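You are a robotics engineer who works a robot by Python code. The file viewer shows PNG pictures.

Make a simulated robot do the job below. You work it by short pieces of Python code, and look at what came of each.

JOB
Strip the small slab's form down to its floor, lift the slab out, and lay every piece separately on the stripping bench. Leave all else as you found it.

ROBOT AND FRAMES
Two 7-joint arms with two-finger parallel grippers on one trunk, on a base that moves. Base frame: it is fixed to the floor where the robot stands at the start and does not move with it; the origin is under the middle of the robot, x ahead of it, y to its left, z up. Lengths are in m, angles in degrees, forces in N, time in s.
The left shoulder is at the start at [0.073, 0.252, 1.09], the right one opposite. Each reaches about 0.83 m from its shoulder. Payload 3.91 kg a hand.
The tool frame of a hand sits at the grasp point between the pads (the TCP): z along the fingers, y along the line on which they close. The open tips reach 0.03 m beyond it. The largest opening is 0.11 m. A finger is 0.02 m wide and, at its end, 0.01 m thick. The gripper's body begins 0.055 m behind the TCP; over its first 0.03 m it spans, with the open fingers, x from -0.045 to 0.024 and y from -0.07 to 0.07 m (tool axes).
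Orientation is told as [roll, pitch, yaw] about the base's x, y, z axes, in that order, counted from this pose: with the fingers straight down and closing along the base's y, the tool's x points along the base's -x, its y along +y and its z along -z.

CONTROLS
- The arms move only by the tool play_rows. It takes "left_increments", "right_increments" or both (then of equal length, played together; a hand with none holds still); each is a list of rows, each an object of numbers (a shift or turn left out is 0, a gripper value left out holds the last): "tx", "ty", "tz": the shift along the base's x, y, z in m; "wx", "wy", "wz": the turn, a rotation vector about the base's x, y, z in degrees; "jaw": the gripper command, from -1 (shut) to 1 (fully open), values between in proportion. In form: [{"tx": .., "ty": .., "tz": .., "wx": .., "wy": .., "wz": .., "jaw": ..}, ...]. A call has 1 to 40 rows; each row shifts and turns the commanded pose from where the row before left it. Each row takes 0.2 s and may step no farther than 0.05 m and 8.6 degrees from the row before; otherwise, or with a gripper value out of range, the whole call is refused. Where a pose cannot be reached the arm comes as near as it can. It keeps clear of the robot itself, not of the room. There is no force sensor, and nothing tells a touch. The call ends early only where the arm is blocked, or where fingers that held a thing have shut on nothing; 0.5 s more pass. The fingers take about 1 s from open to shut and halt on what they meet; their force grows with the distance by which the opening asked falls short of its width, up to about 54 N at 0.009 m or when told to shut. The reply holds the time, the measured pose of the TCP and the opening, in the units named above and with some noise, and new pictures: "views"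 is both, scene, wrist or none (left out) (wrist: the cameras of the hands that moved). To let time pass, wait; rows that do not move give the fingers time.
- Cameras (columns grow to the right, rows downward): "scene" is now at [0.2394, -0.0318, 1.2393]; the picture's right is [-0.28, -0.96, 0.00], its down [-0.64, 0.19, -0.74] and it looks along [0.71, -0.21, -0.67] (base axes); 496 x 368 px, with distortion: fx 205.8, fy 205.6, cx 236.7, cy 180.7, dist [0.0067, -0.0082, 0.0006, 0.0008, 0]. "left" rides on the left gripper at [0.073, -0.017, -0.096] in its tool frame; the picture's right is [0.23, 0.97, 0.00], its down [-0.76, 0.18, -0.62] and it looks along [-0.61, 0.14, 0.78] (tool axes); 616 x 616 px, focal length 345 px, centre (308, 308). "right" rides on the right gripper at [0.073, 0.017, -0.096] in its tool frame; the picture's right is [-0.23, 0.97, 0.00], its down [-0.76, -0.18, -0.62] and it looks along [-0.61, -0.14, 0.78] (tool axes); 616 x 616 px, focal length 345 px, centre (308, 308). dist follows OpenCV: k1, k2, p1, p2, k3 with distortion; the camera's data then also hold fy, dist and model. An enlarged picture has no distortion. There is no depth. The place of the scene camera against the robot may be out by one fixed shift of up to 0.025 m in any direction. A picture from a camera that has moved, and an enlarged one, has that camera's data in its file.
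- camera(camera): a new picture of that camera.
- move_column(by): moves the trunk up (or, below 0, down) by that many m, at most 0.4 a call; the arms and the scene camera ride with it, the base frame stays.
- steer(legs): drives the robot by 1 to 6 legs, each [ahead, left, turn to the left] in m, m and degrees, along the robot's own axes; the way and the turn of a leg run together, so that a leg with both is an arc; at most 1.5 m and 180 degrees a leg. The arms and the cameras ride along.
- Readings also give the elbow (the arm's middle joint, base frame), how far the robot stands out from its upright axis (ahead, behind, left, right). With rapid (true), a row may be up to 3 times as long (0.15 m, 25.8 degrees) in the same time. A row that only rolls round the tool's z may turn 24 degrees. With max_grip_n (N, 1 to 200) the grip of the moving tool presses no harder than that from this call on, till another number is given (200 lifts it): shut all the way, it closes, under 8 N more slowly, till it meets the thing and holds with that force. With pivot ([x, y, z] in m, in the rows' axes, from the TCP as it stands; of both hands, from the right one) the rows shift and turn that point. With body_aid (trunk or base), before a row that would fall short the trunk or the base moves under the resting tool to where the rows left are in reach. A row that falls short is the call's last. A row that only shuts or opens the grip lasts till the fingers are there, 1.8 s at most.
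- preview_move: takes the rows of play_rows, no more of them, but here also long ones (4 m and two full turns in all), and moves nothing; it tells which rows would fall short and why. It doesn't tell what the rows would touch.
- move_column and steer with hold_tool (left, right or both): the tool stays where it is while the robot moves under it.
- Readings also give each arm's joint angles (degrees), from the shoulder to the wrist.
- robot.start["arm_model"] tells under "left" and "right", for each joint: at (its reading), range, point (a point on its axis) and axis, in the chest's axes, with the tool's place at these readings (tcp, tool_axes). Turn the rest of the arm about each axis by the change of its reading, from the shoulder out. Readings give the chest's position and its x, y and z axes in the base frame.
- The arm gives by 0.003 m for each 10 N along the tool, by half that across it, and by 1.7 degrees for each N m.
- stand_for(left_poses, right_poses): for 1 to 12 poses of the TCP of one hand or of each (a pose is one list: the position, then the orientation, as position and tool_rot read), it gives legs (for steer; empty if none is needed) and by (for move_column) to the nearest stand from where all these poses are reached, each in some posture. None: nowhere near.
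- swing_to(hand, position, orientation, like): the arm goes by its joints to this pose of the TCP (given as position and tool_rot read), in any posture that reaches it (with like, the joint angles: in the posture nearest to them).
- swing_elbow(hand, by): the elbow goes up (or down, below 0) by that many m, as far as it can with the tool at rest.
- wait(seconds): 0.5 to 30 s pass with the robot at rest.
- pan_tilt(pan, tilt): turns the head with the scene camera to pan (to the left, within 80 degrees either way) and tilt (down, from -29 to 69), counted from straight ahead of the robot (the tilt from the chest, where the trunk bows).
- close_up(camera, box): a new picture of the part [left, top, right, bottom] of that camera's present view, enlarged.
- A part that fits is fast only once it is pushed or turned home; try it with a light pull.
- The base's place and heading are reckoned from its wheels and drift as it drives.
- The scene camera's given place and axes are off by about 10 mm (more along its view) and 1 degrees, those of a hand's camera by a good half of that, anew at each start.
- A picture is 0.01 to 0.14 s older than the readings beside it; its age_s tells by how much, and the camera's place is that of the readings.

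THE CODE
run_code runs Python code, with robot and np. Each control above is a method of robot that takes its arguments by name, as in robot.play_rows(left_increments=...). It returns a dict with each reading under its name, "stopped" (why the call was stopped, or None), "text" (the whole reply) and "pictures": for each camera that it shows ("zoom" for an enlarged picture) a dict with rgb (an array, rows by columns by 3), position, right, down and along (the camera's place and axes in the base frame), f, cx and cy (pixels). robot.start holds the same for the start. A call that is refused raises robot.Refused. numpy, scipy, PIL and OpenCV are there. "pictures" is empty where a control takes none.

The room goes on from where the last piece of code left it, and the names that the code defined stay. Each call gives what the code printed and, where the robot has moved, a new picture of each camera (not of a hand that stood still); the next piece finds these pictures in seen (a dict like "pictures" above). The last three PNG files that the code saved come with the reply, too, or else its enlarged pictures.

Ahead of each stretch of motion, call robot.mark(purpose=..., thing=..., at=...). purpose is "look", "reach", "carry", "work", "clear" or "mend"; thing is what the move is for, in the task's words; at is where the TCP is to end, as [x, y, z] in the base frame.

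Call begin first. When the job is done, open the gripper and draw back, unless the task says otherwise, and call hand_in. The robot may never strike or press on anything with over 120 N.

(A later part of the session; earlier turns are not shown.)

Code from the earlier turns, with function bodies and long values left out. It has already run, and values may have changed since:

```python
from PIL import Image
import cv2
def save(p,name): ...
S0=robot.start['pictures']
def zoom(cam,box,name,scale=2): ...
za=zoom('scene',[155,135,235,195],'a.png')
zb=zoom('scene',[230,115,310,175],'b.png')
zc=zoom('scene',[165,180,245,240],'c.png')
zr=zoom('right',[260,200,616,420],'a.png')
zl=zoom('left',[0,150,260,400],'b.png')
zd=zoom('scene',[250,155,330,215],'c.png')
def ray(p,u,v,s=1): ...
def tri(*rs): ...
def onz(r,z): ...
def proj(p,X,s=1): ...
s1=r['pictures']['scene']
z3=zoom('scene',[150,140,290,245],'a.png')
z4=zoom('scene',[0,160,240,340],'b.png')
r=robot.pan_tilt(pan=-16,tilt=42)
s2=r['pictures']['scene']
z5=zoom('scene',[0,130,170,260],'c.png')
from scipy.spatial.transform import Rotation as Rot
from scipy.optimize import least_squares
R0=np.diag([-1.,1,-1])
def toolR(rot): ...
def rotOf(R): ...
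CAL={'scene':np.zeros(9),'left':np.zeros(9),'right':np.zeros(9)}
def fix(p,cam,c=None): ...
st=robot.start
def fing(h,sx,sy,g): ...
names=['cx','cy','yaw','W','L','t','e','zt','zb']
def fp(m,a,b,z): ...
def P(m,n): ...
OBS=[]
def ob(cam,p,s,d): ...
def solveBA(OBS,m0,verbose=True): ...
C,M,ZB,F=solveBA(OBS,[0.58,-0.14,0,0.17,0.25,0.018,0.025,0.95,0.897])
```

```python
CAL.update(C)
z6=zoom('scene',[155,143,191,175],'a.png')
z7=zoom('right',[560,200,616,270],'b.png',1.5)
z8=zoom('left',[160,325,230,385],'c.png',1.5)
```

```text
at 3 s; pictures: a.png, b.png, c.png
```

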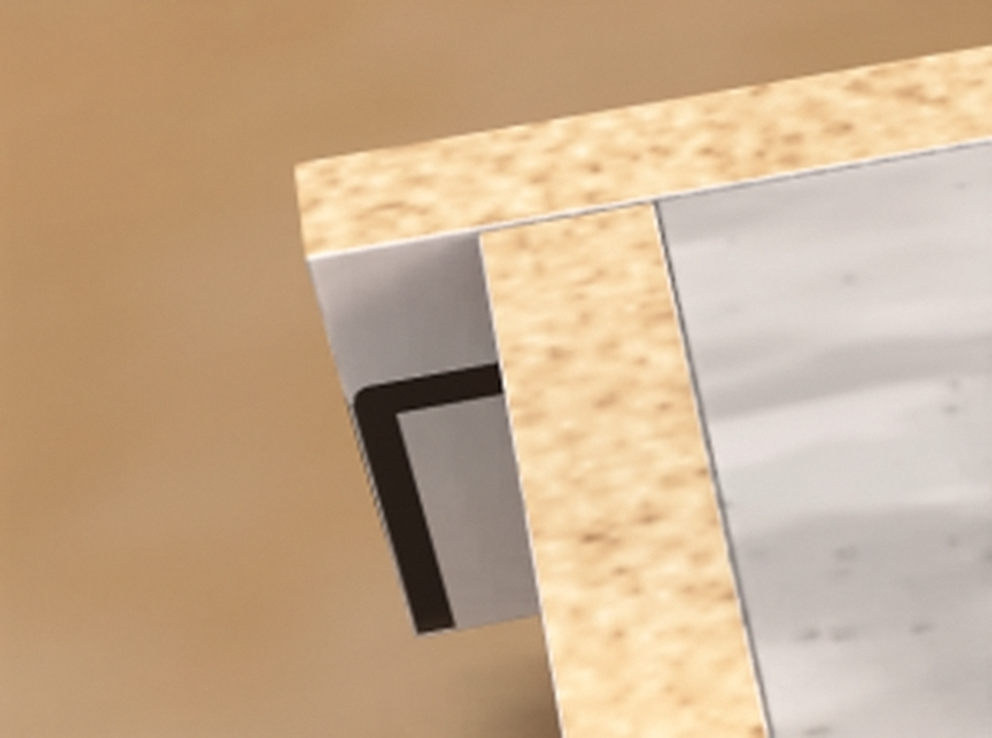

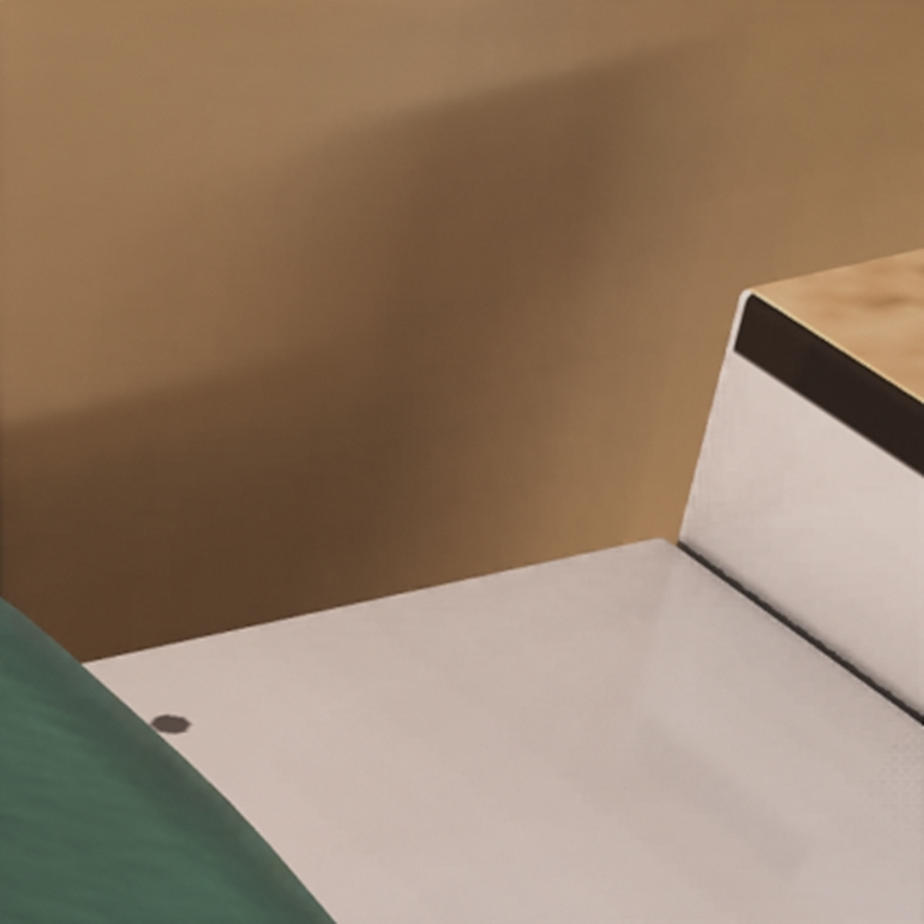

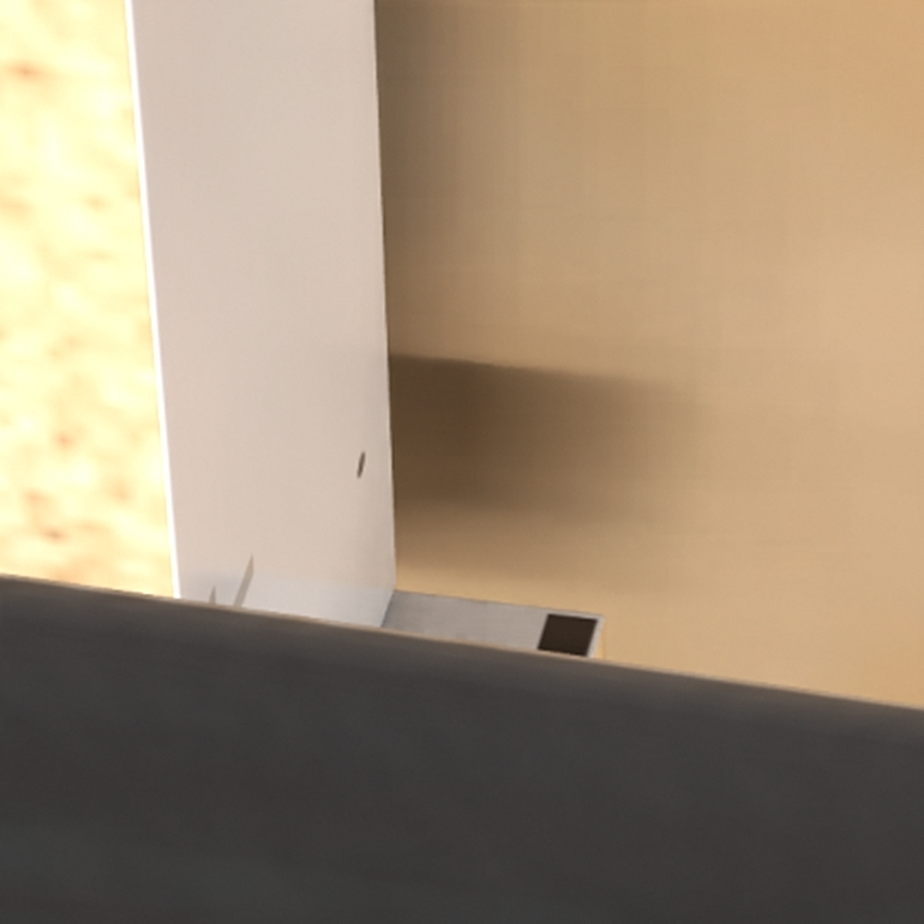

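```python
def ortho(p,cam,z,xr=(0.35,1.05),yr=(0.35,-0.95),res=0.001):
    q=fix(p,cam)
    xs=np.arange(xr[1],xr[0],-res); ys=np.arange(yr[0],yr[1],-res)
    X,Y=np.meshgrid(xs,ys,indexing='ij')
    Q=np.stack([X,Y,np.full_like(X,z)],-1)-q['position']
    d=Q@q['along']; u=q['cx']+q['f']*(Q@q['right'])/d; v=q['cy']+q.get('fy',q['f'])*(Q@q['down'])/d
    u[d<0]=-1
    im=cv2.remap(np.ascontiguousarray(p['rgb']),u.astype('f4'),v.astype('f4'),cv2.INTER_CUBIC)
    return im
def grid(im,xr=(0.35,1.05),yr=(0.35,-0.95),res=0.001,step=0.1):
    im=im.copy()
    for x in np.arange(np.ceil(xr[0]/step)*step,xr[1],step):
        r=int(round((xr[1]-x)/res)); cv2.line(im,(0,r),(im.shape[1],r),(0,0,255),1); cv2.putText(im,'%.2f'%x,(2,r-2),0,0.45,(0,0,255),1)
    for y in np.arange(np.ceil(yr[1]/step)*step,yr[0],step):
        c=int(round((yr[0]-y)/res)); cv2.line(im,(c,0),(c,im.shape[0]),(0,0,255),1); cv2.putText(im,'%.2f'%y,(c+2,12),0,0.45,(0,0,255),1)
    return im
tiles=[robot.close_up(camera='scene',box=b)['pictures']['zoom'] for b in ([0,60,200,210],[150,60,350,210],[296,60,496,210],[0,190,200,340],[150,190,350,340],[296,150,496,300])]
def mosaic(tiles,z,**k):
    out=None
    for t in tiles:
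        im=ortho(t,'scene',z,**k); m=cv2.erode((im.sum(2)>0).astype('u1'),np.ones((9,9)))>0
        if out is None: out=np.zeros_like(im)
        out[m]=im[m]
    return out
Image.fromarray(grid(mosaic(tiles,0.85))).save('a.png')
k=dict(xr=(0.44,0.76),yr=(0.08,-0.34),res=0.0004)
Image.fromarray(grid(mosaic([za,zb,zc,zd],0.9385,**k),step=0.05,**k)).save('b.png')
Image.fromarray(grid(mosaic(tiles+[fix(s2,'left',np.zeros(9))],0.0,xr=(0.2,1.2),yr=(0.5,-1.2),res=0.002),xr=(0.2,1.2),yr=(0.5,-1.2),res=0.002)).save('c.png')
```

```text
at 3 s; pictures: a.png, b.png, c.png
```

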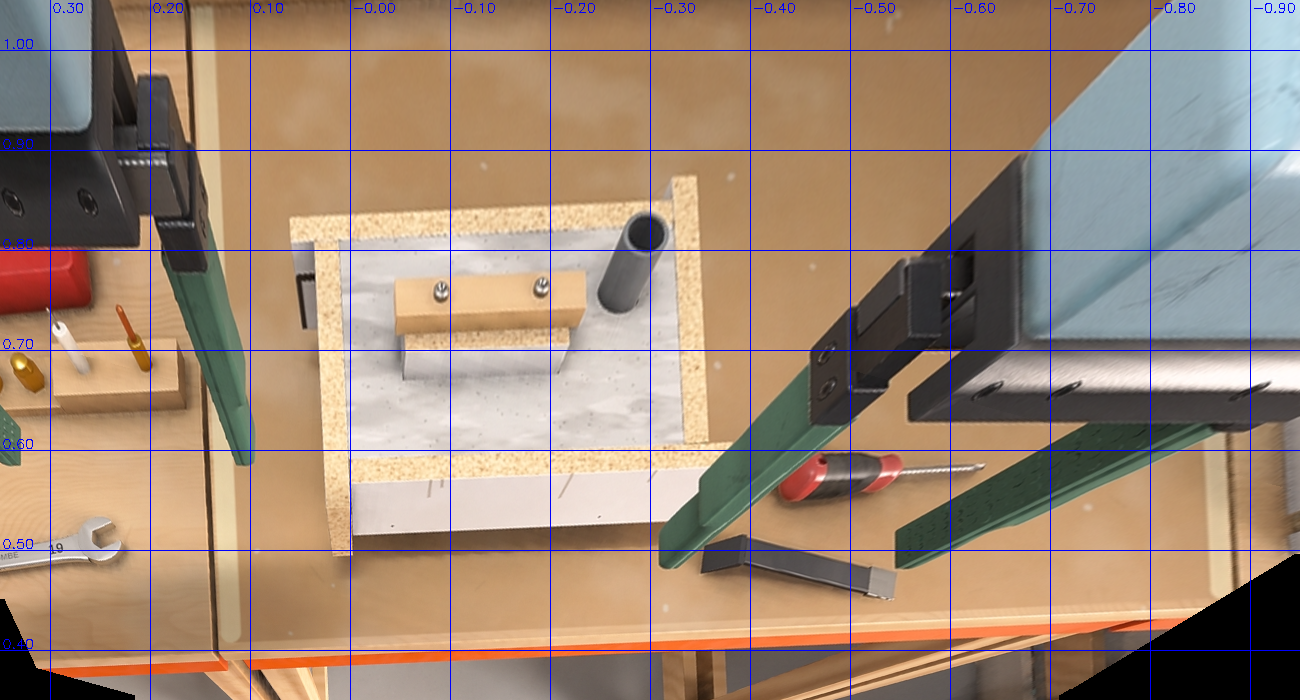

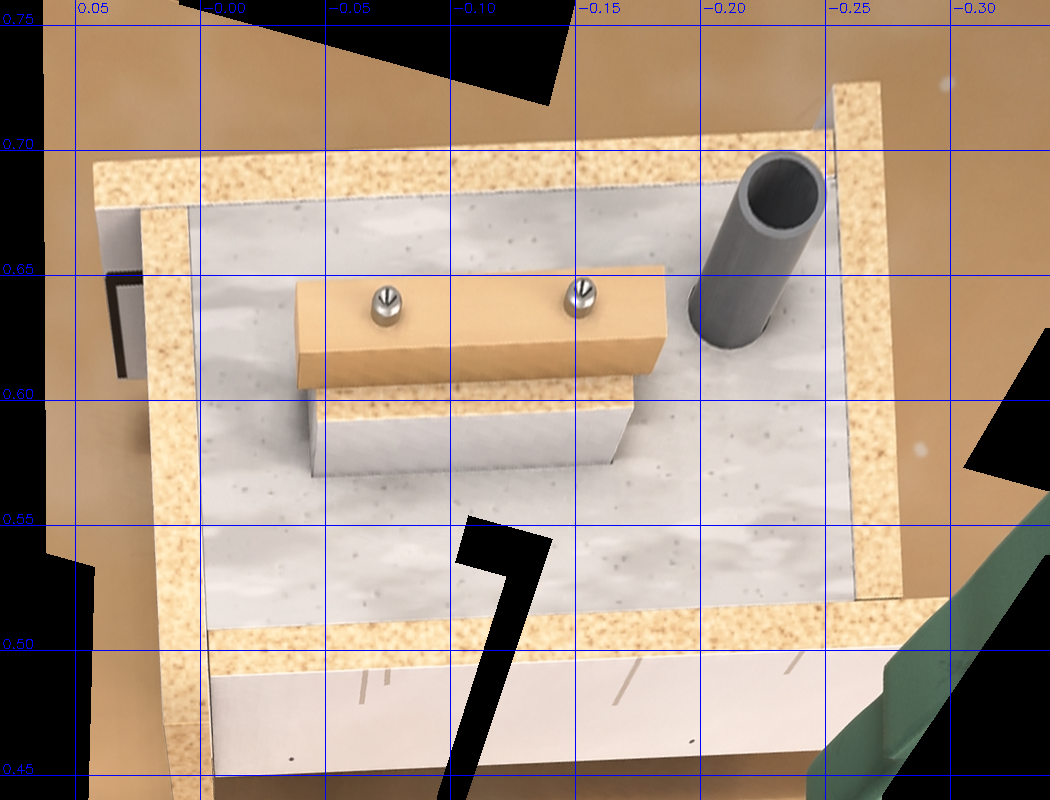

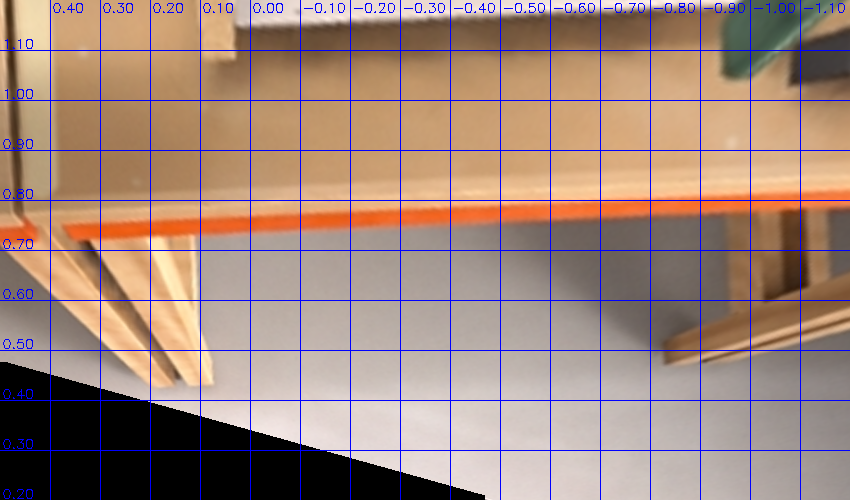

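```python
from scipy.spatial.transform import Slerp
LAST=dict(r); 
YAW=np.degrees(M[2])
def W(a,b,z): return fp(M,a,b,z)
def ab(X):
    c,s=np.cos(M[2]),np.sin(M[2]); d=np.array(X[:2])-M[:2]; return np.array([c*d[0]+s*d[1],-s*d[0]+c*d[1],X[2]]).round(4)
def EA(): return np.array([np.cos(M[2]),np.sin(M[2]),0])
def EB(): return np.array([-np.sin(M[2]),np.cos(M[2]),0])
EZ=np.array([0,0,1.])
def RV(axis,deg): return Rot.from_rotvec(np.array(axis)*np.radians(deg)).as_matrix()
def Rd(yaw): return toolR([0,0,np.degrees(M[2])+yaw])
def meas(h,r=None):
    r=r or LAST; return np.array(r[h+'_position']),toolR(r[h+'_tool_rot'])
CMD={h:[*meas(h),0.11] for h in ('left','right')}
def jawv(o): return float(np.clip(2*o/0.11-1,-1,1))
def plan(start,wps,v=0.04,w=7.5,n=None,blend=0.0):
    pts=[list(start)]
    for p in wps:
        pts.append([pts[-1][i] if (i>=len(p) or p[i] is None) else p[i] for i in range(3)])
    Ps=np.array([p[0] for p in pts],float); Rs=Rot.from_matrix([p[1] for p in pts]); J=np.array([p[2] for p in pts])
    L=[max(np.linalg.norm(Ps[i+1]-Ps[i])/v,np.degrees((Rs[i+1]*Rs[i].inv()).magnitude())/w,abs(J[i+1]-J[i])/0.03,1e-3) for i in range(len(pts)-1)]
    S=np.r_[0,np.cumsum(L)]; T=S[-1]
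    N=n or int(np.ceil(T+2))
    vel=np.minimum(1,np.minimum(np.arange(1,N+1),np.arange(N,0,-1))/3.); s=np.clip(np.cumsum(vel)/vel.sum()*T,0,T)
    sl=Slerp(S,Rs); out=[]
    for t in s:
        hw=min(blend,t,T-t); tt=np.clip(np.linspace(t-hw,t+hw,9),0,T)
        out.append([np.array([np.interp(tt,S,Ps[:,k]).mean() for k in range(3)]),sl(tt).mean().as_matrix(),float(np.interp(t,S,J))])
    return out
def torows(start,seq):
    rows=[];prev=start
    for p in seq:
        d=p[0]-prev[0]; w=Rot.from_matrix(p[1]@prev[1].T).as_rotvec(degrees=True)
        row=dict(zip(['tx','ty','tz','wx','wy','wz'],map(float,np.r_[d,w].round(6))))
        if abs(p[2]-prev[2])>1e-6: row['jaw']=jawv(p[2])
        rows.append(row);prev=p
    return rows
def report(hs=('left','right')):
    print('t',LAST['clock'],'stopped:',LAST['stopped'],'chest',LAST['chest position'])
    for h in hs:
        p,R=meas(h); e=p-CMD[h][0]; w=Rot.from_matrix(R@CMD[h][1].T).as_rotvec(degrees=True)
        print(h,'ab',ab(p),'rot',LAST[h+'_tool_rot'],'open',LAST[h+'_opening'],'err mm(a,b,z)',(np.array([e@EA(),e@EB(),e[2]])*1000).round(1),'deg',w.round(2),'q',LAST[h+'_joint angles'],'elb',LAST[h+'_elbow'])
def play(seqs,preview=False,**kw):
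    global LAST
    args={h+'_increments':torows(CMD[h],s) for h,s in seqs.items()}
    if preview:
        r=robot.preview_move(**args); print(r['text']); return r
    r=robot.play_rows(**args,**kw); LAST=r
    for h,s in seqs.items(): CMD[h]=list(s[-1])
    report(tuple(seqs))
    if r['stopped']: print(r['text']); raise RuntimeError('stopped')
    return r
def go(left=None,right=None,v=0.04,w=7.5,blend=0.0,preview=False,n=None,**kw):
    d={h:x for h,x in (('left',left),('right',right)) if x}
    N=n or max(len(plan(CMD[h],x,v,w)) for h,x in d.items())
    return play({h:plan(CMD[h],x,v,w,N,blend) for h,x in d.items()},preview,**kw)
def grip(left=None,right=None,**kw):
    global LAST
    d={h:x for h,x in (('left',left),('right',right)) if x is not None}
    LAST=robot.play_rows(**{h+'_increments':[{'jaw':jawv(o)}] for h,o in d.items()},**kw)
    for h,o in d.items(): CMD[h][2]=o
    report(tuple(d)); return LAST
def about(p,R,piv,axis,deg):
    Q=RV(axis,deg); return piv+Q@(p-piv),Q@R
pL=W(-0.117,0.139,0.9385)
pt,Rt=about(W(-0.117,0.165,0.9035),Rd(0),W(-0.117,0.1745,0.85),EA(),-50)
print(ab(pt),rotOf(Rt))
go(left=[(pL+[0,0,0.06],Rd(0),0.045),(pL,),(pt,Rt)],preview=True)
pN=W(-0.094,-0.162,0.9385)
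pt,Rt=about(W(-0.11,-0.162,0.9035),Rd(-90),W(-0.1195,-0.162,0.85),EB(),-50)
print(ab(pt),rotOf(Rt))
go(right=[(pN+[0,0,0.06],Rd(-90),0.045),(pN,),(pt,Rt)],preview=True)
def pose(p,R): return [float(x) for x in np.r_[p,rotOf(R)]]
print(robot.stand_for(left_poses=[pose(pL,Rd(0)),pose(W(0.094,0.162,0.9385),Rd(90)),pose(W(0,0.107,0.94),Rd(0))],right_poses=[pose(pN,Rd(-90)),pose(pt,Rt),pose(W(0.117,-0.139,0.9385),Rd(0))])['text'])
```

```text
[-0.117   0.2094  0.8917] [-50.           0.           2.52391187]
every row is in reach
[-0.1544 -0.162   0.8917] [ 50.           0.         -87.47608813]
right hand would fall short: row 22 (row 22: joint 4 at its end (1 is at the shoulder); short by 0.004 m and 3.0 degrees; the last pose is in reach with the trunk moved by 0.05 m; with body_aid the robot looks for a place from which the rows are in reach)
legs: [[0.15, -0.075, 0.0], [0.0, 0.0, -15.0]]
by: 0.1
at 3 s; pictures: scene
```

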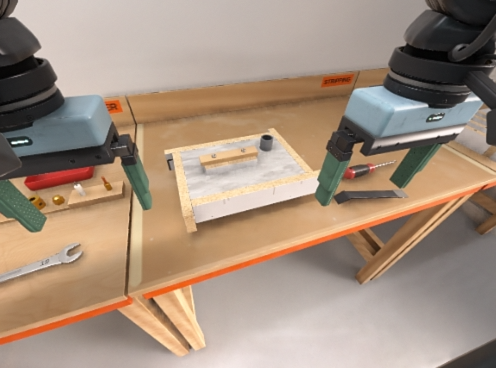

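```python
robot.mark(purpose='reach',thing='left side board of the form',at=pL.tolist())
r=go(left=[(pL+[0,0,0.045],Rd(0),0.045)],views='wrist')
l1=r['pictures']['left']
EDG=[('iNL','iNR'),('iNR','iFR'),('iFR','iFL'),('iFL','iNL'),('N_Lot','N_Rot'),('N_Lob','N_Rob'),('N_Rot','N_Rob'),('N_Rot','N_Rit'),('L_Not','L_Nit'),('L_Not','L_Nob'),('L_Nit','L_Nib'),('L_Nob','L_Nib'),('L_Not','L_Fot'),('L_Nit','iNL'),('F_Lot','F_Lit'),('F_Lit','F_Lib'),('F_Lot','F_Rot'),('F_Lit','iFL'),('R_Fot','R_Fit'),('R_Fot','R_Not'),('R_Fit','iFR'),('N_Rit','iNR')]
def overlay(p,cam,name,s=2,pts=()):
    q=fix(p,cam); im=cv2.resize(p['rgb'],None,fx=s,fy=s,interpolation=cv2.INTER_CUBIC)
    for a,b in EDG:
        A,B=P(M,a),P(M,b)
        for t in np.linspace(0,1,max(3,int(np.linalg.norm(A-B)/0.003))):
            X=A+t*(B-A)
            if (X-q['position'])@q['along']>0.02: cv2.circle(im,tuple(int(round(x)) for x in proj(q,X,s)),1,(0,0,255),-1)
    for X in pts: cv2.circle(im,tuple(int(round(x)) for x in proj(q,X,s)),3,(255,0,0),-1)
    Image.fromarray(im).save(name)
def tips(h):
    p,R=meas(h); o=LAST[h+'_opening']/2
    return [p+R@np.array([sx*0.0094,sy*o,0.03]) for sx in(1,-1) for sy in (1,-1)]
overlay(l1,'left','a.png',pts=tips('left'))
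```

```text
t 4.4 stopped: None chest [0.0554, -0.0009, 1.0997]
left ab [-0.1173  0.1371  0.9809] rot [-0.2, 0.3, 2.2] open 0.0449 err mm(a,b,z) [-0.3 -1.9 -2.6] deg [-0.21  0.29 -0.32] q [127.8, 13.6, -85.0, 94.3, -82.0, 96.1, -96.3] elb [0.3999, 0.3031, 1.1333]
at 4 s; pictures: scene, left, a.png
```

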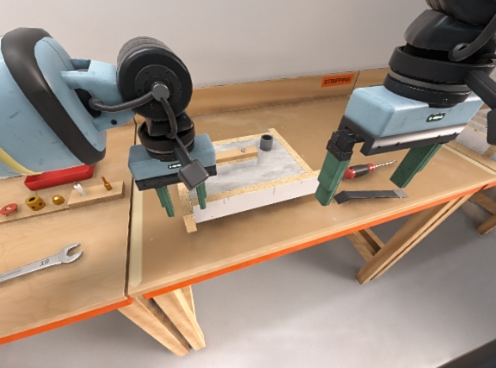

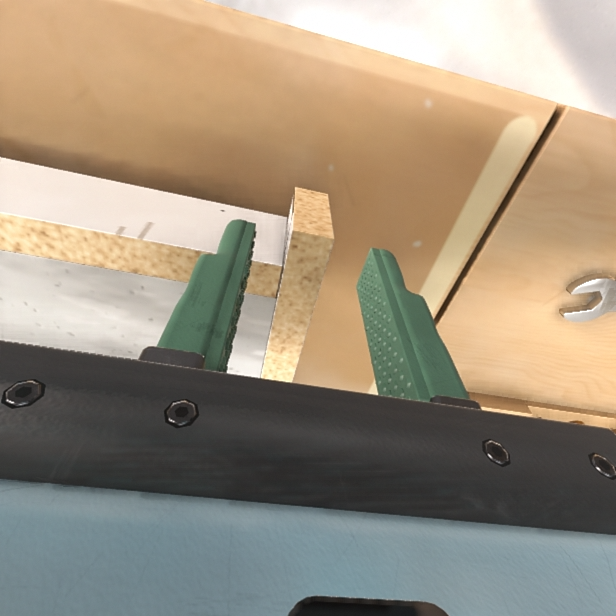

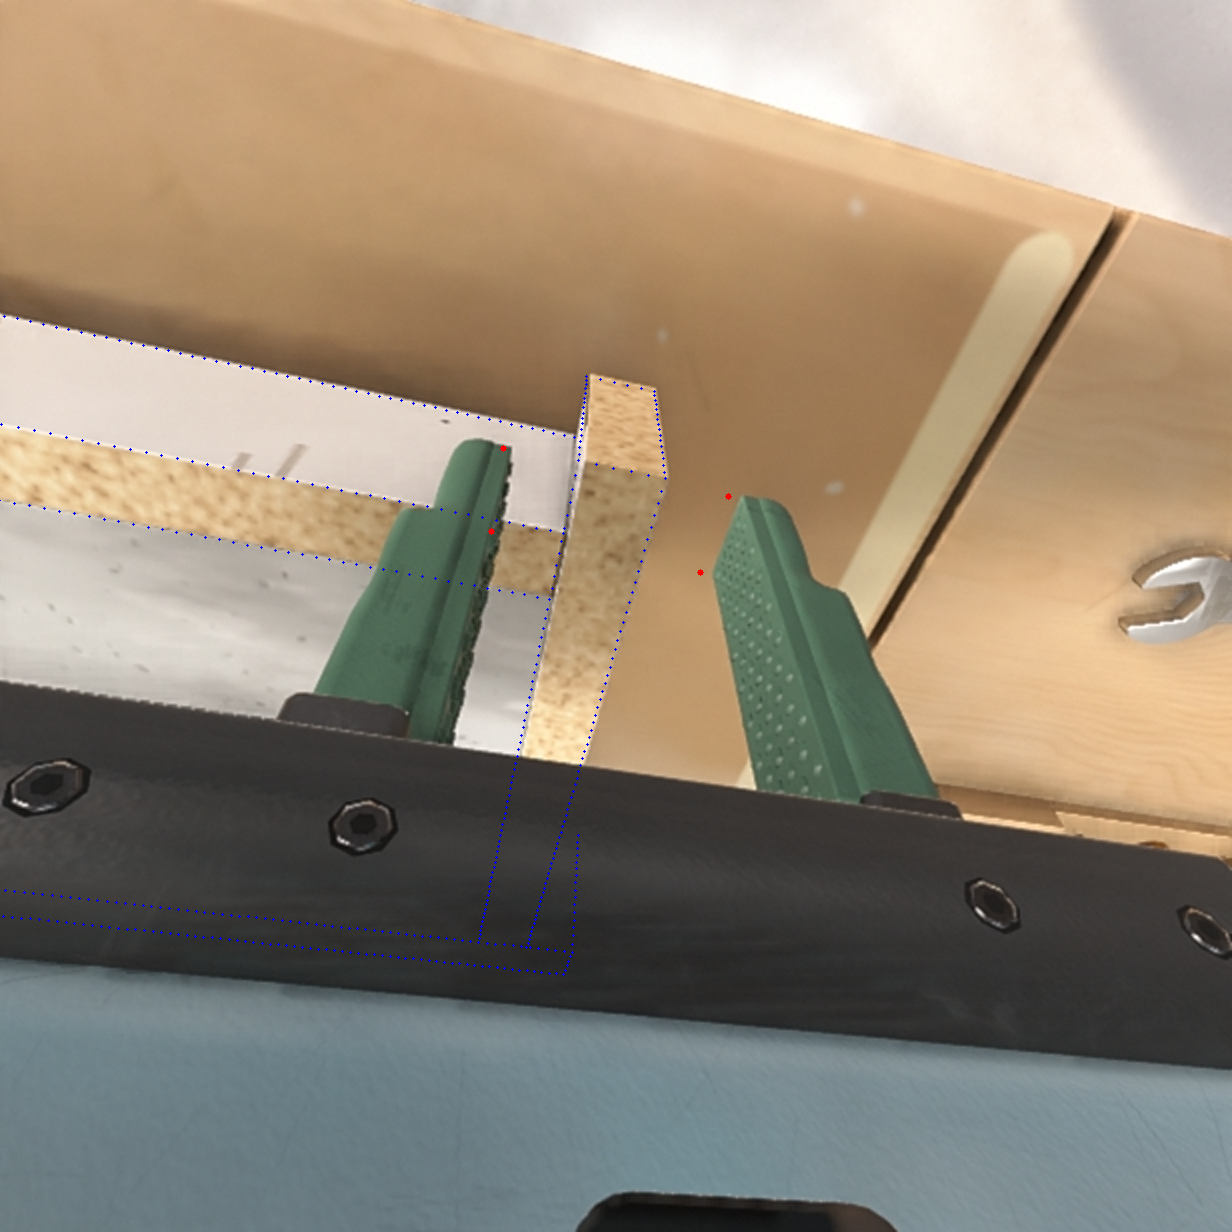

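```python
rr=robot.camera(camera='left'); print(rr.keys(), rr['text'][:300])
ref=robot.close_up(camera='scene',box=[230,115,320,215])['pictures']['zoom']
r=go(left=[(pL+[0,0,-0.002],)],v=0.025)
grip(left=0)
overlay(robot.camera(camera='left')['pictures']['left'],'left','a.png',pts=tips('left'))
```

```text
dict_keys(['stopped', 'text', 'taken', 'pictures']) taken
t 5.5 stopped: None chest [0.0554, -0.0007, 1.0997]
left ab [-0.1169  0.1376  0.9336] rot [-0.3, 0.2, 2.2] open 0.0449 err mm(a,b,z) [ 0.1 -1.4 -2.9] deg [-0.31  0.19 -0.32] q [123.7, 14.1, -87.8, 95.7, -86.4, 92.5, -96.0] elb [0.3998, 0.3024, 1.1113]
t 6.2 stopped: None chest [0.0554, -0.0006, 1.0997]
left ab [-0.1179  0.1378  0.9338] rot [-0.2, 0.2, 2.2] open 0.0184 err mm(a,b,z) [-0.9 -1.2 -2.7] deg [-0.21  0.19 -0.32] q [123.7, 14.1, -87.8, 95.7, -86.4, 92.6, -95.9] elb [0.3998, 0.3024, 1.1113]
at 6 s; pictures: scene, left, a.png
```

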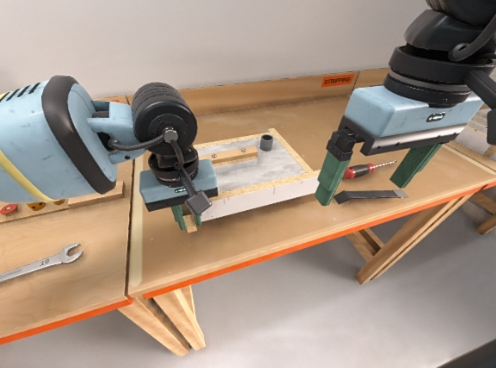

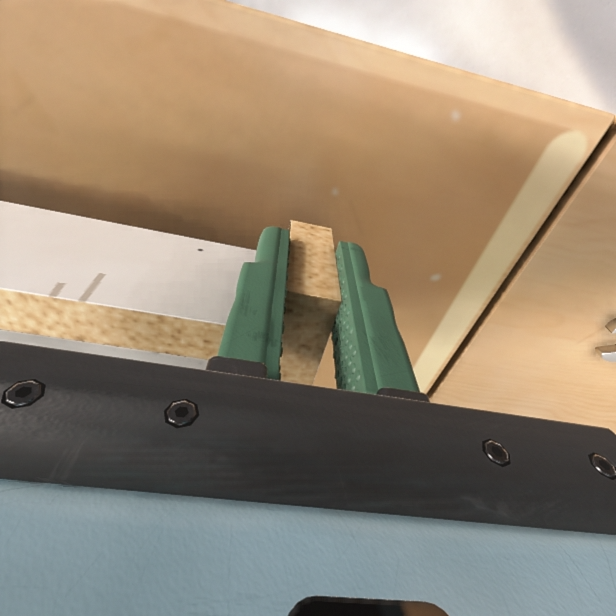

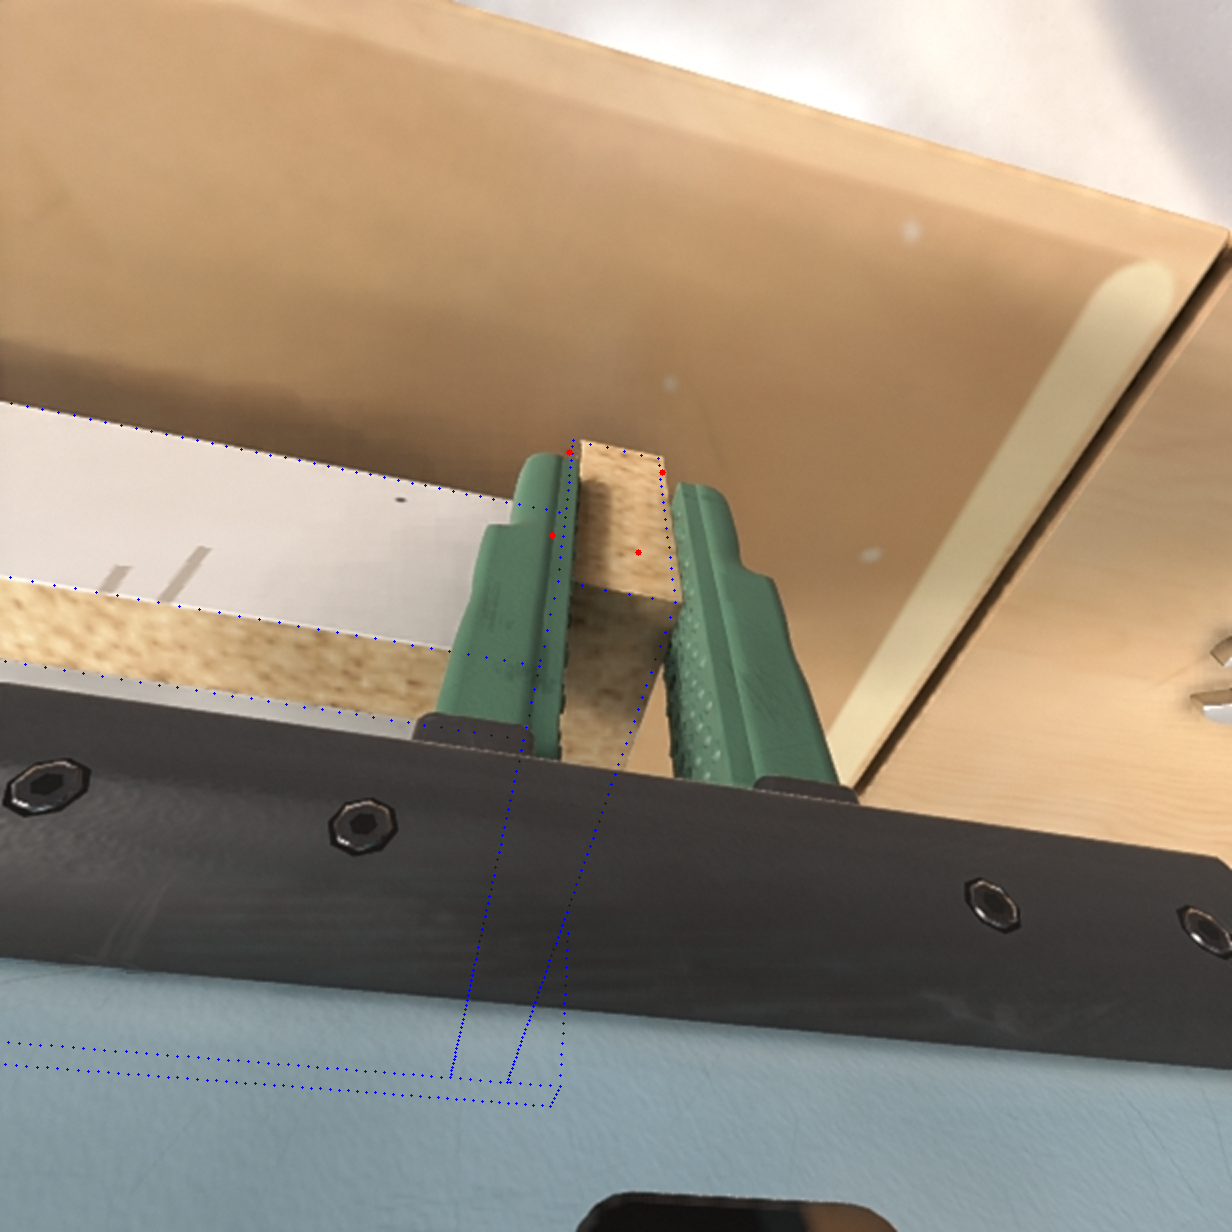

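```python
def sync(h): CMD[h][:2]=meas(h)
sync('left')
gL=[CMD['left'][0].copy(),CMD['left'][1].copy()]
p1,R1=about(*gL,W(0.0847,0.135,0.9),EZ,-2.3)
robot.mark(purpose='work',thing='left side board of the form',at=p1.tolist())
r=go(left=[(p1,R1)],n=5)
overlay(robot.camera(camera='left')['pictures']['left'],'left','a.png',pts=tips('left'))
overlay(robot.close_up(camera='scene',box=[150,110,330,245])['pictures']['zoom'],'scene','b.png')
```

```text
t 7.5 stopped: None chest [0.0567, -0.0026, 1.1004]
left ab [-0.1178  0.138   0.9338] rot [-0.2, 0.2, 1.5] open 0.0186 err mm(a,b,z) [-0.2 -7.9  0. ] deg [ 0.  -0.   1.6] q [123.7, 14.7, -87.8, 96.2, -86.4, 92.4, -96.7] elb [0.4034, 0.3085, 1.1103]
at 7 s; pictures: scene, a.png, b.png
```

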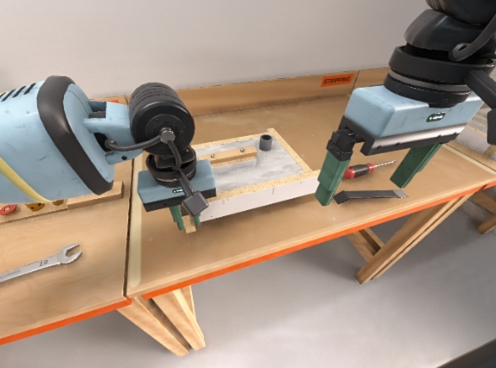

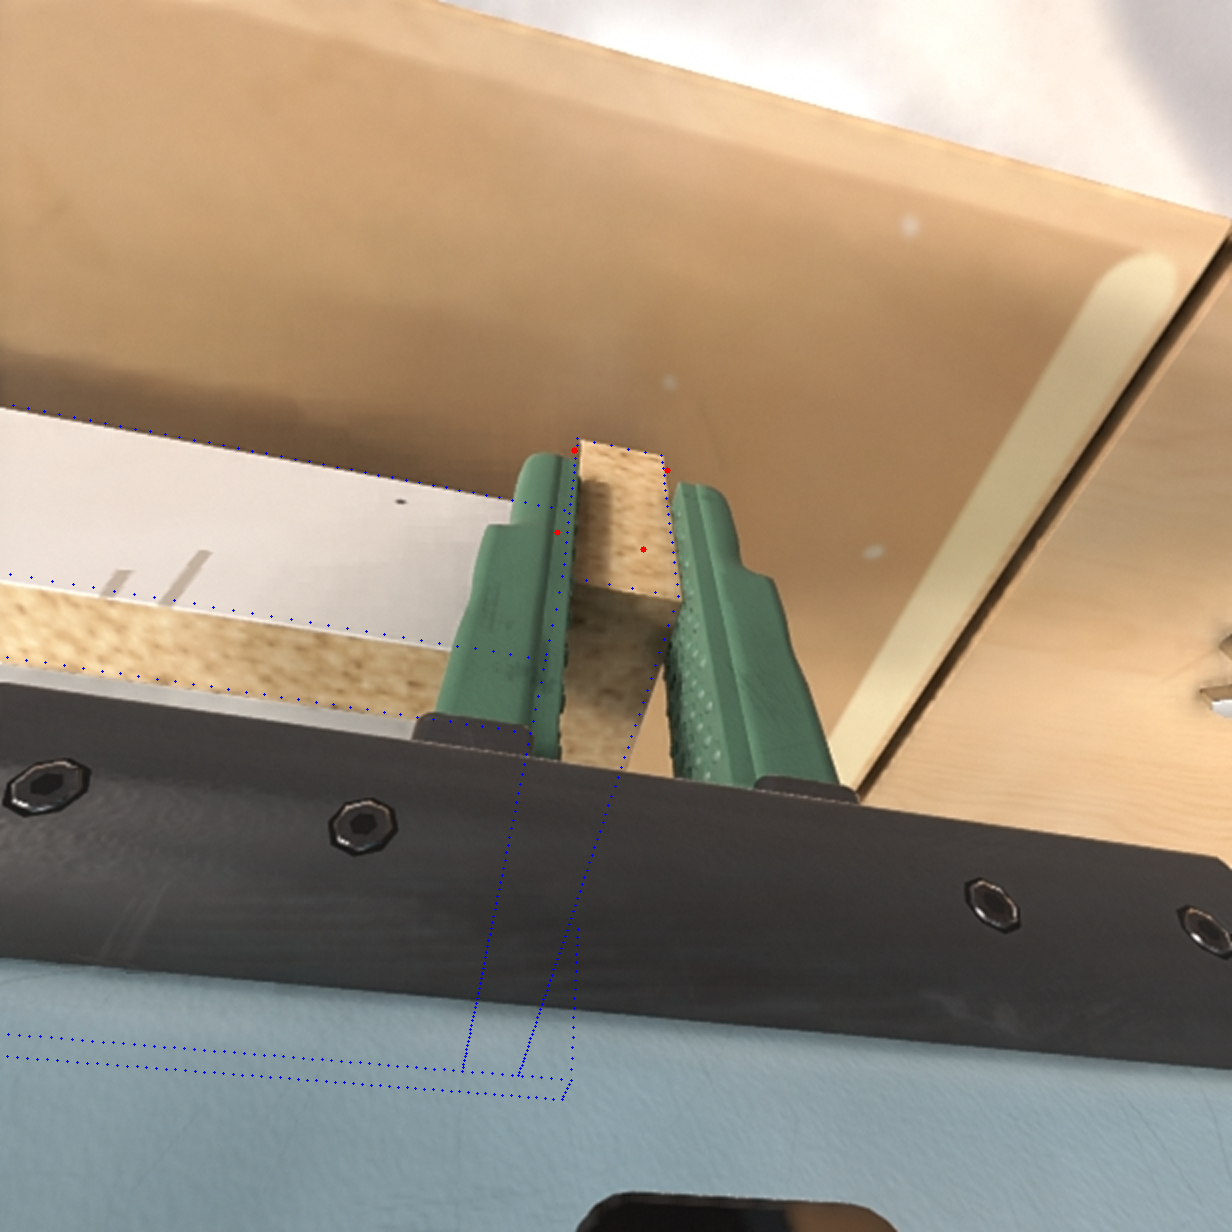

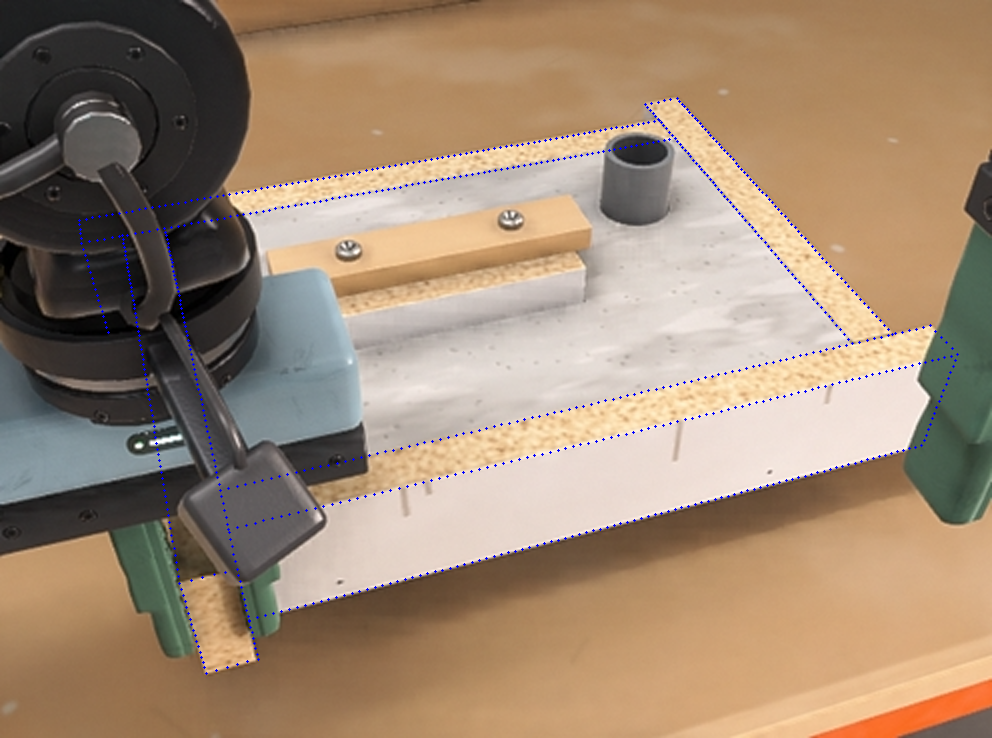

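```python
print(LAST['text'])
AM=robot.start['arm_model']
def fk_c(h,q):
    m=AM[h]; R=np.eye(3); t=np.zeros(3); pts=[]
    for i in range(7):
        ax=np.array(m['axis'][i]); ax/=np.linalg.norm(ax); pt=np.array(m['point'][i]); pts.append(R@pt+t)
        Q=RV(ax,q[i]-m['at'][i]); t=t+R@(pt-Q@pt); R=R@Q
    return R@np.array(m['tcp'])+t,R@np.array(m['tool_axes']).T,pts
def fk(h,r=None):
    r=r or LAST; p,R,pts=fk_c(h,r[h+'_joint angles']); A=np.array(r['chest axes']).T; c=np.array(r['chest position'])
    return A@p+c,A@R,[A@x+c for x in pts]
for rr in (robot.start,LAST):
    for h in('left','right'):
        p,R,_=fk(h,rr); print(h,p.round(4),rr[h+'_position'],rotOf(R).round(1))
print(fk_c('left',[123.7, 14.1, -87.8, 95.7, -86.4, 92.6, -95.9])[0],fk_c('left',LAST['left_joint angles'])[0])
z=zoom('left',[220,190,380,350],'a.png',1.5)
```

```text
clock: 7.5
left_position: [0.4747, 0.0042, 0.9338]
left_tool_rot: [-0.2, 0.2, 1.5]
left_opening: 0.0186
left_joint angles: [123.7, 14.7, -87.8, 96.2, -86.4, 92.4, -96.7]
left_elbow: [0.4034, 0.3085, 1.1103]
right_position: [0.3649, -0.2345, 1.072]
right_tool_rot: [0.0, 0.0, 0.0]
right_opening: 0.11
right_joint angles: [16.6, 140.7, 34.5, 127.1, -43.0, 70.5, -129.1]
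right_elbow: [0.1612, -0.4497, 1.3462]
left joints allow a turn about the tool's z of: [70.0, -270.0]
trunk travel left (down, up): [-0.354, 0.161]
robot x, y, heading: [0.001, -0.0016, 0.1]
stands out: [0.521, 0.305, 0.361, 0.53]
chest position: [0.0567, -0.0026, 1.1004]
chest axes: [[0.8613, 0.0005, -0.5081], [0.0005, 1.0, 0.0019], [0.5081, -0.0019, 0.8613]]
head pan, tilt: [-16.0, 42.0]
left [0.4192 0.1049 1.0699] [0.4192, 0.1062, 1.0708] [-0.  0.  0.]
right [ 0.3644 -0.2329  1.0722] [0.3652, -0.2314, 1.0714] [0. 0. 0.]
left [0.4765 0.0049 0.9356] [0.4747, 0.0042, 0.9338] [-0.2  0.2  1.6]
right [ 0.3656 -0.2348  1.0724] [0.3649, -0.2345, 1.072] [ 0.1 -0.  -0. ]
[0.44522461 0.00444882 0.07127128] [0.44532568 0.00737222 0.07132904]
at 7 s; pictures: a.png
```

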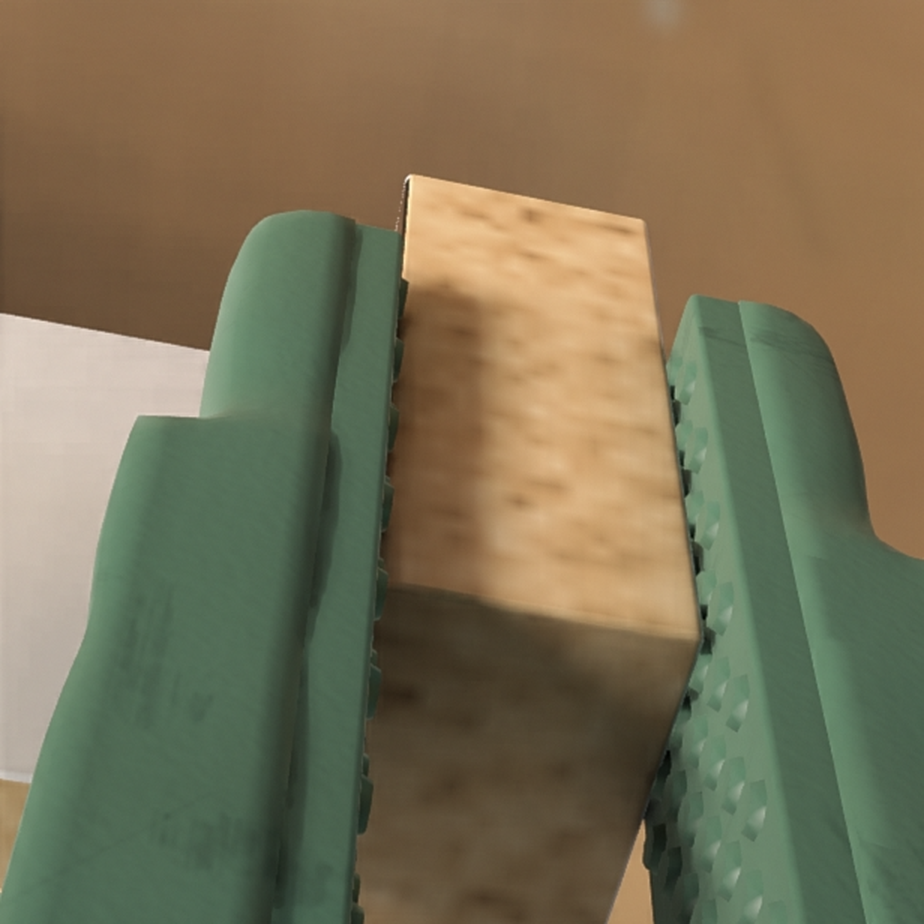

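```python
p1,R1=about(*gL,W(0.0847,0.135,0.9),EZ,-4.5)
robot.mark(purpose='work',thing='left side board of the form',at=p1.tolist())
r=go(left=[(p1,R1)],n=5)
print(fk_c('left',LAST['left_joint angles'])[0],LAST['right_position'])
overlay(robot.camera(camera='left')['pictures']['left'],'left','a.png',pts=tips('left'))
overlay(robot.close_up(camera='scene',box=[150,110,330,245])['pictures']['zoom'],'scene','b.png')
```

```text
t 8.6 stopped: None chest [0.0568, -0.0043, 1.0993]
left ab [-0.1175  0.1382  0.9337] rot [-0.3, 0.1, -0.1] open 0.0188 err mm(a,b,z) [ -0.4 -15.5  -0.1] deg [-0.1 -0.1  2.2] q [123.6, 15.1, -87.7, 96.6, -86.4, 92.2, -98.4] elb [0.4018, 0.3087, 1.1063]
[0.44498503 0.00872994 0.07097798] [0.365, -0.2359, 1.0702]
at 9 s; pictures: scene, a.png, b.png
```

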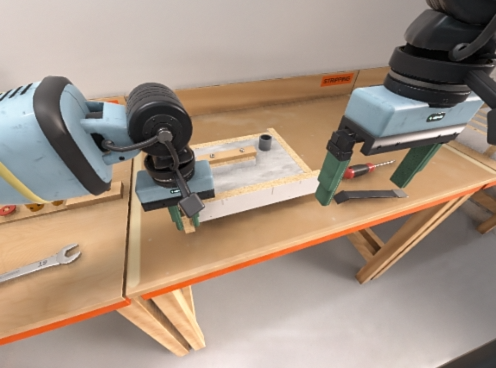

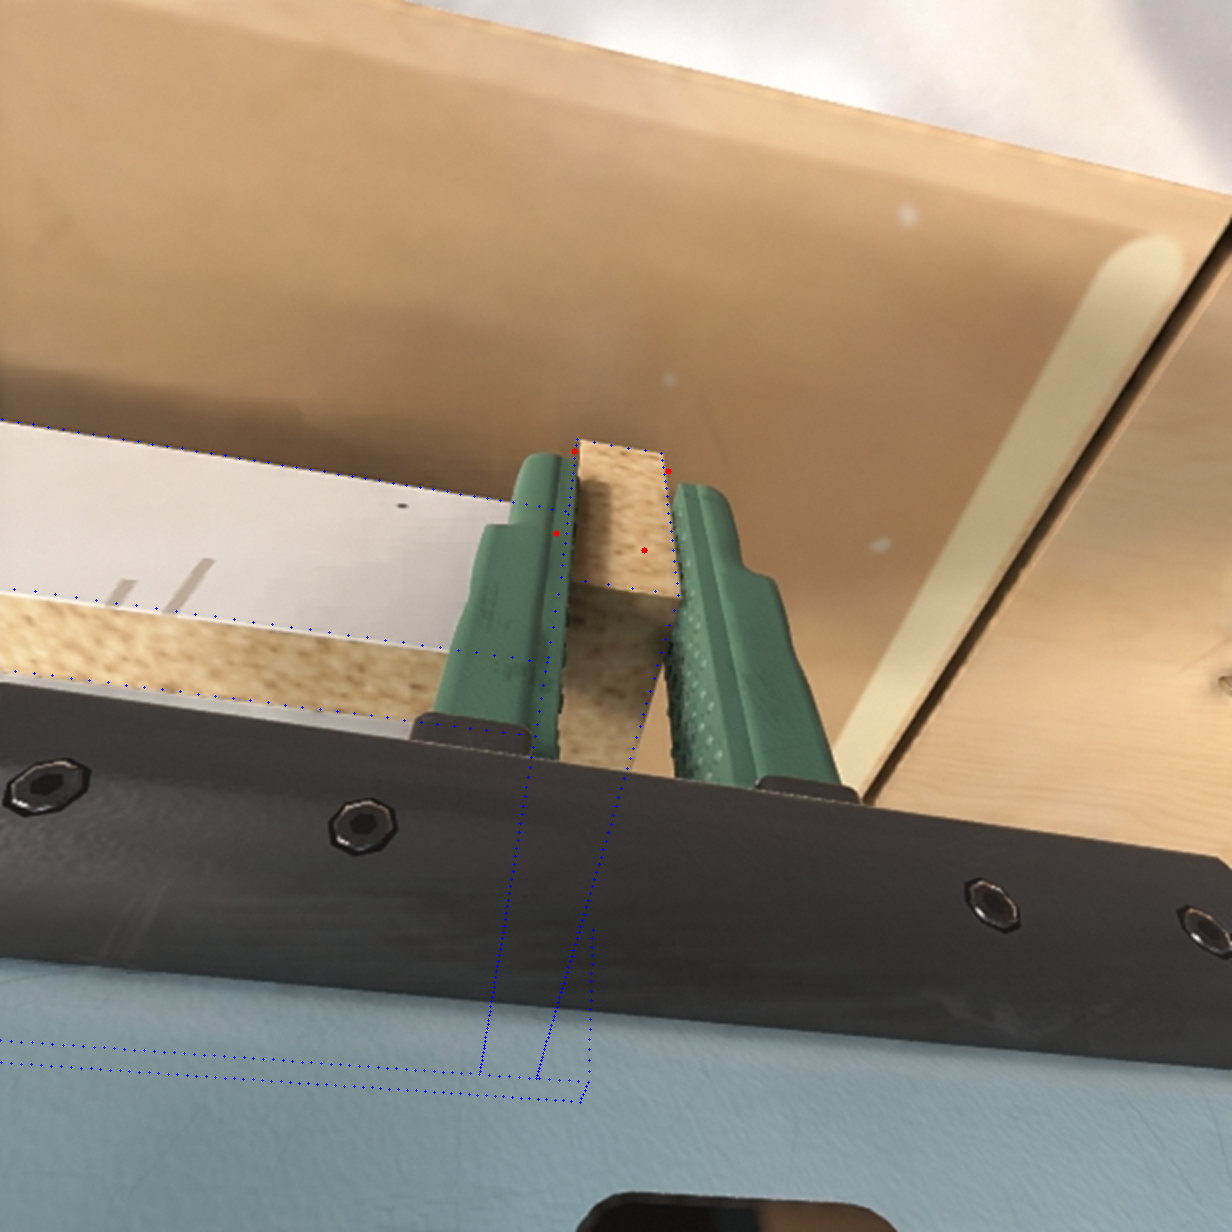

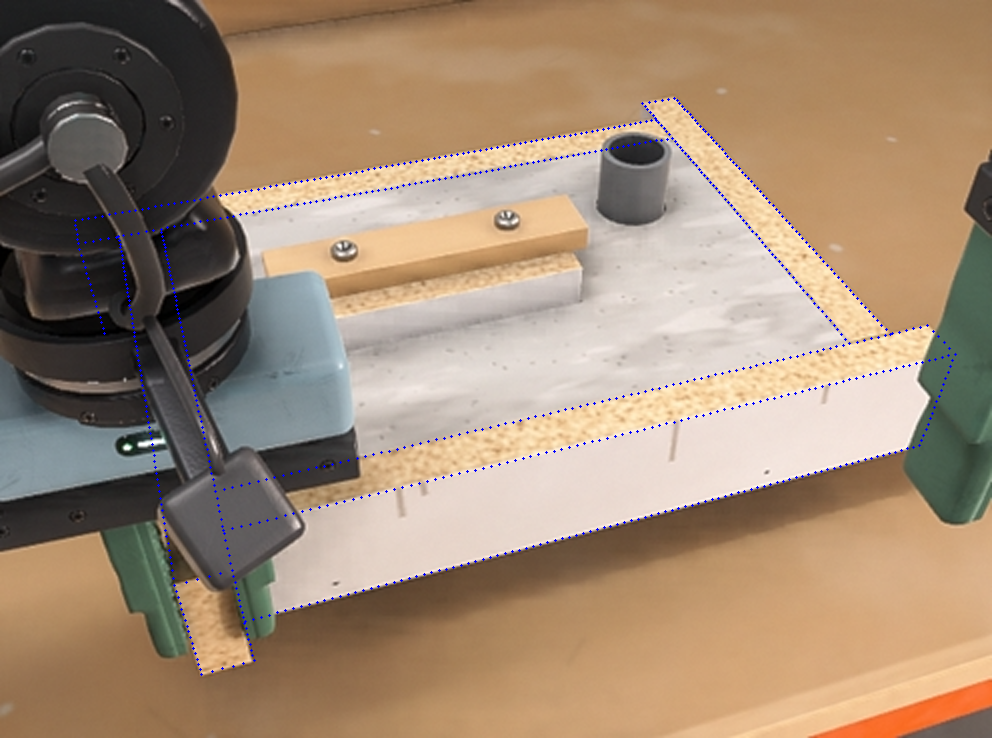

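```python
LAST=robot.wait(seconds=2); report(('left',))
print(LAST['right_position'])
z=zoom('scene',[325,150,415,215],'a.png')
z=zoom('right',[50,250,260,400],'b.png',1.5)
z=zoom('left',[240,290,360,400],'c.png',1.5)
```

```text
t 10.6 stopped: None chest [0.0568, -0.0043, 1.0993]
left ab [-0.1175  0.1382  0.9337] rot [-0.4, 0.2, -0.3] open 0.0188 err mm(a,b,z) [ -0.4 -15.5  -0.1] deg [-0.2  0.   2. ] q [123.6, 15.1, -87.6, 96.6, -86.4, 92.2, -98.7] elb [0.3997, 0.3114, 1.1051]
[0.3651, -0.2357, 1.0701]
at 11 s; pictures: scene, a.png, b.png, c.png
```

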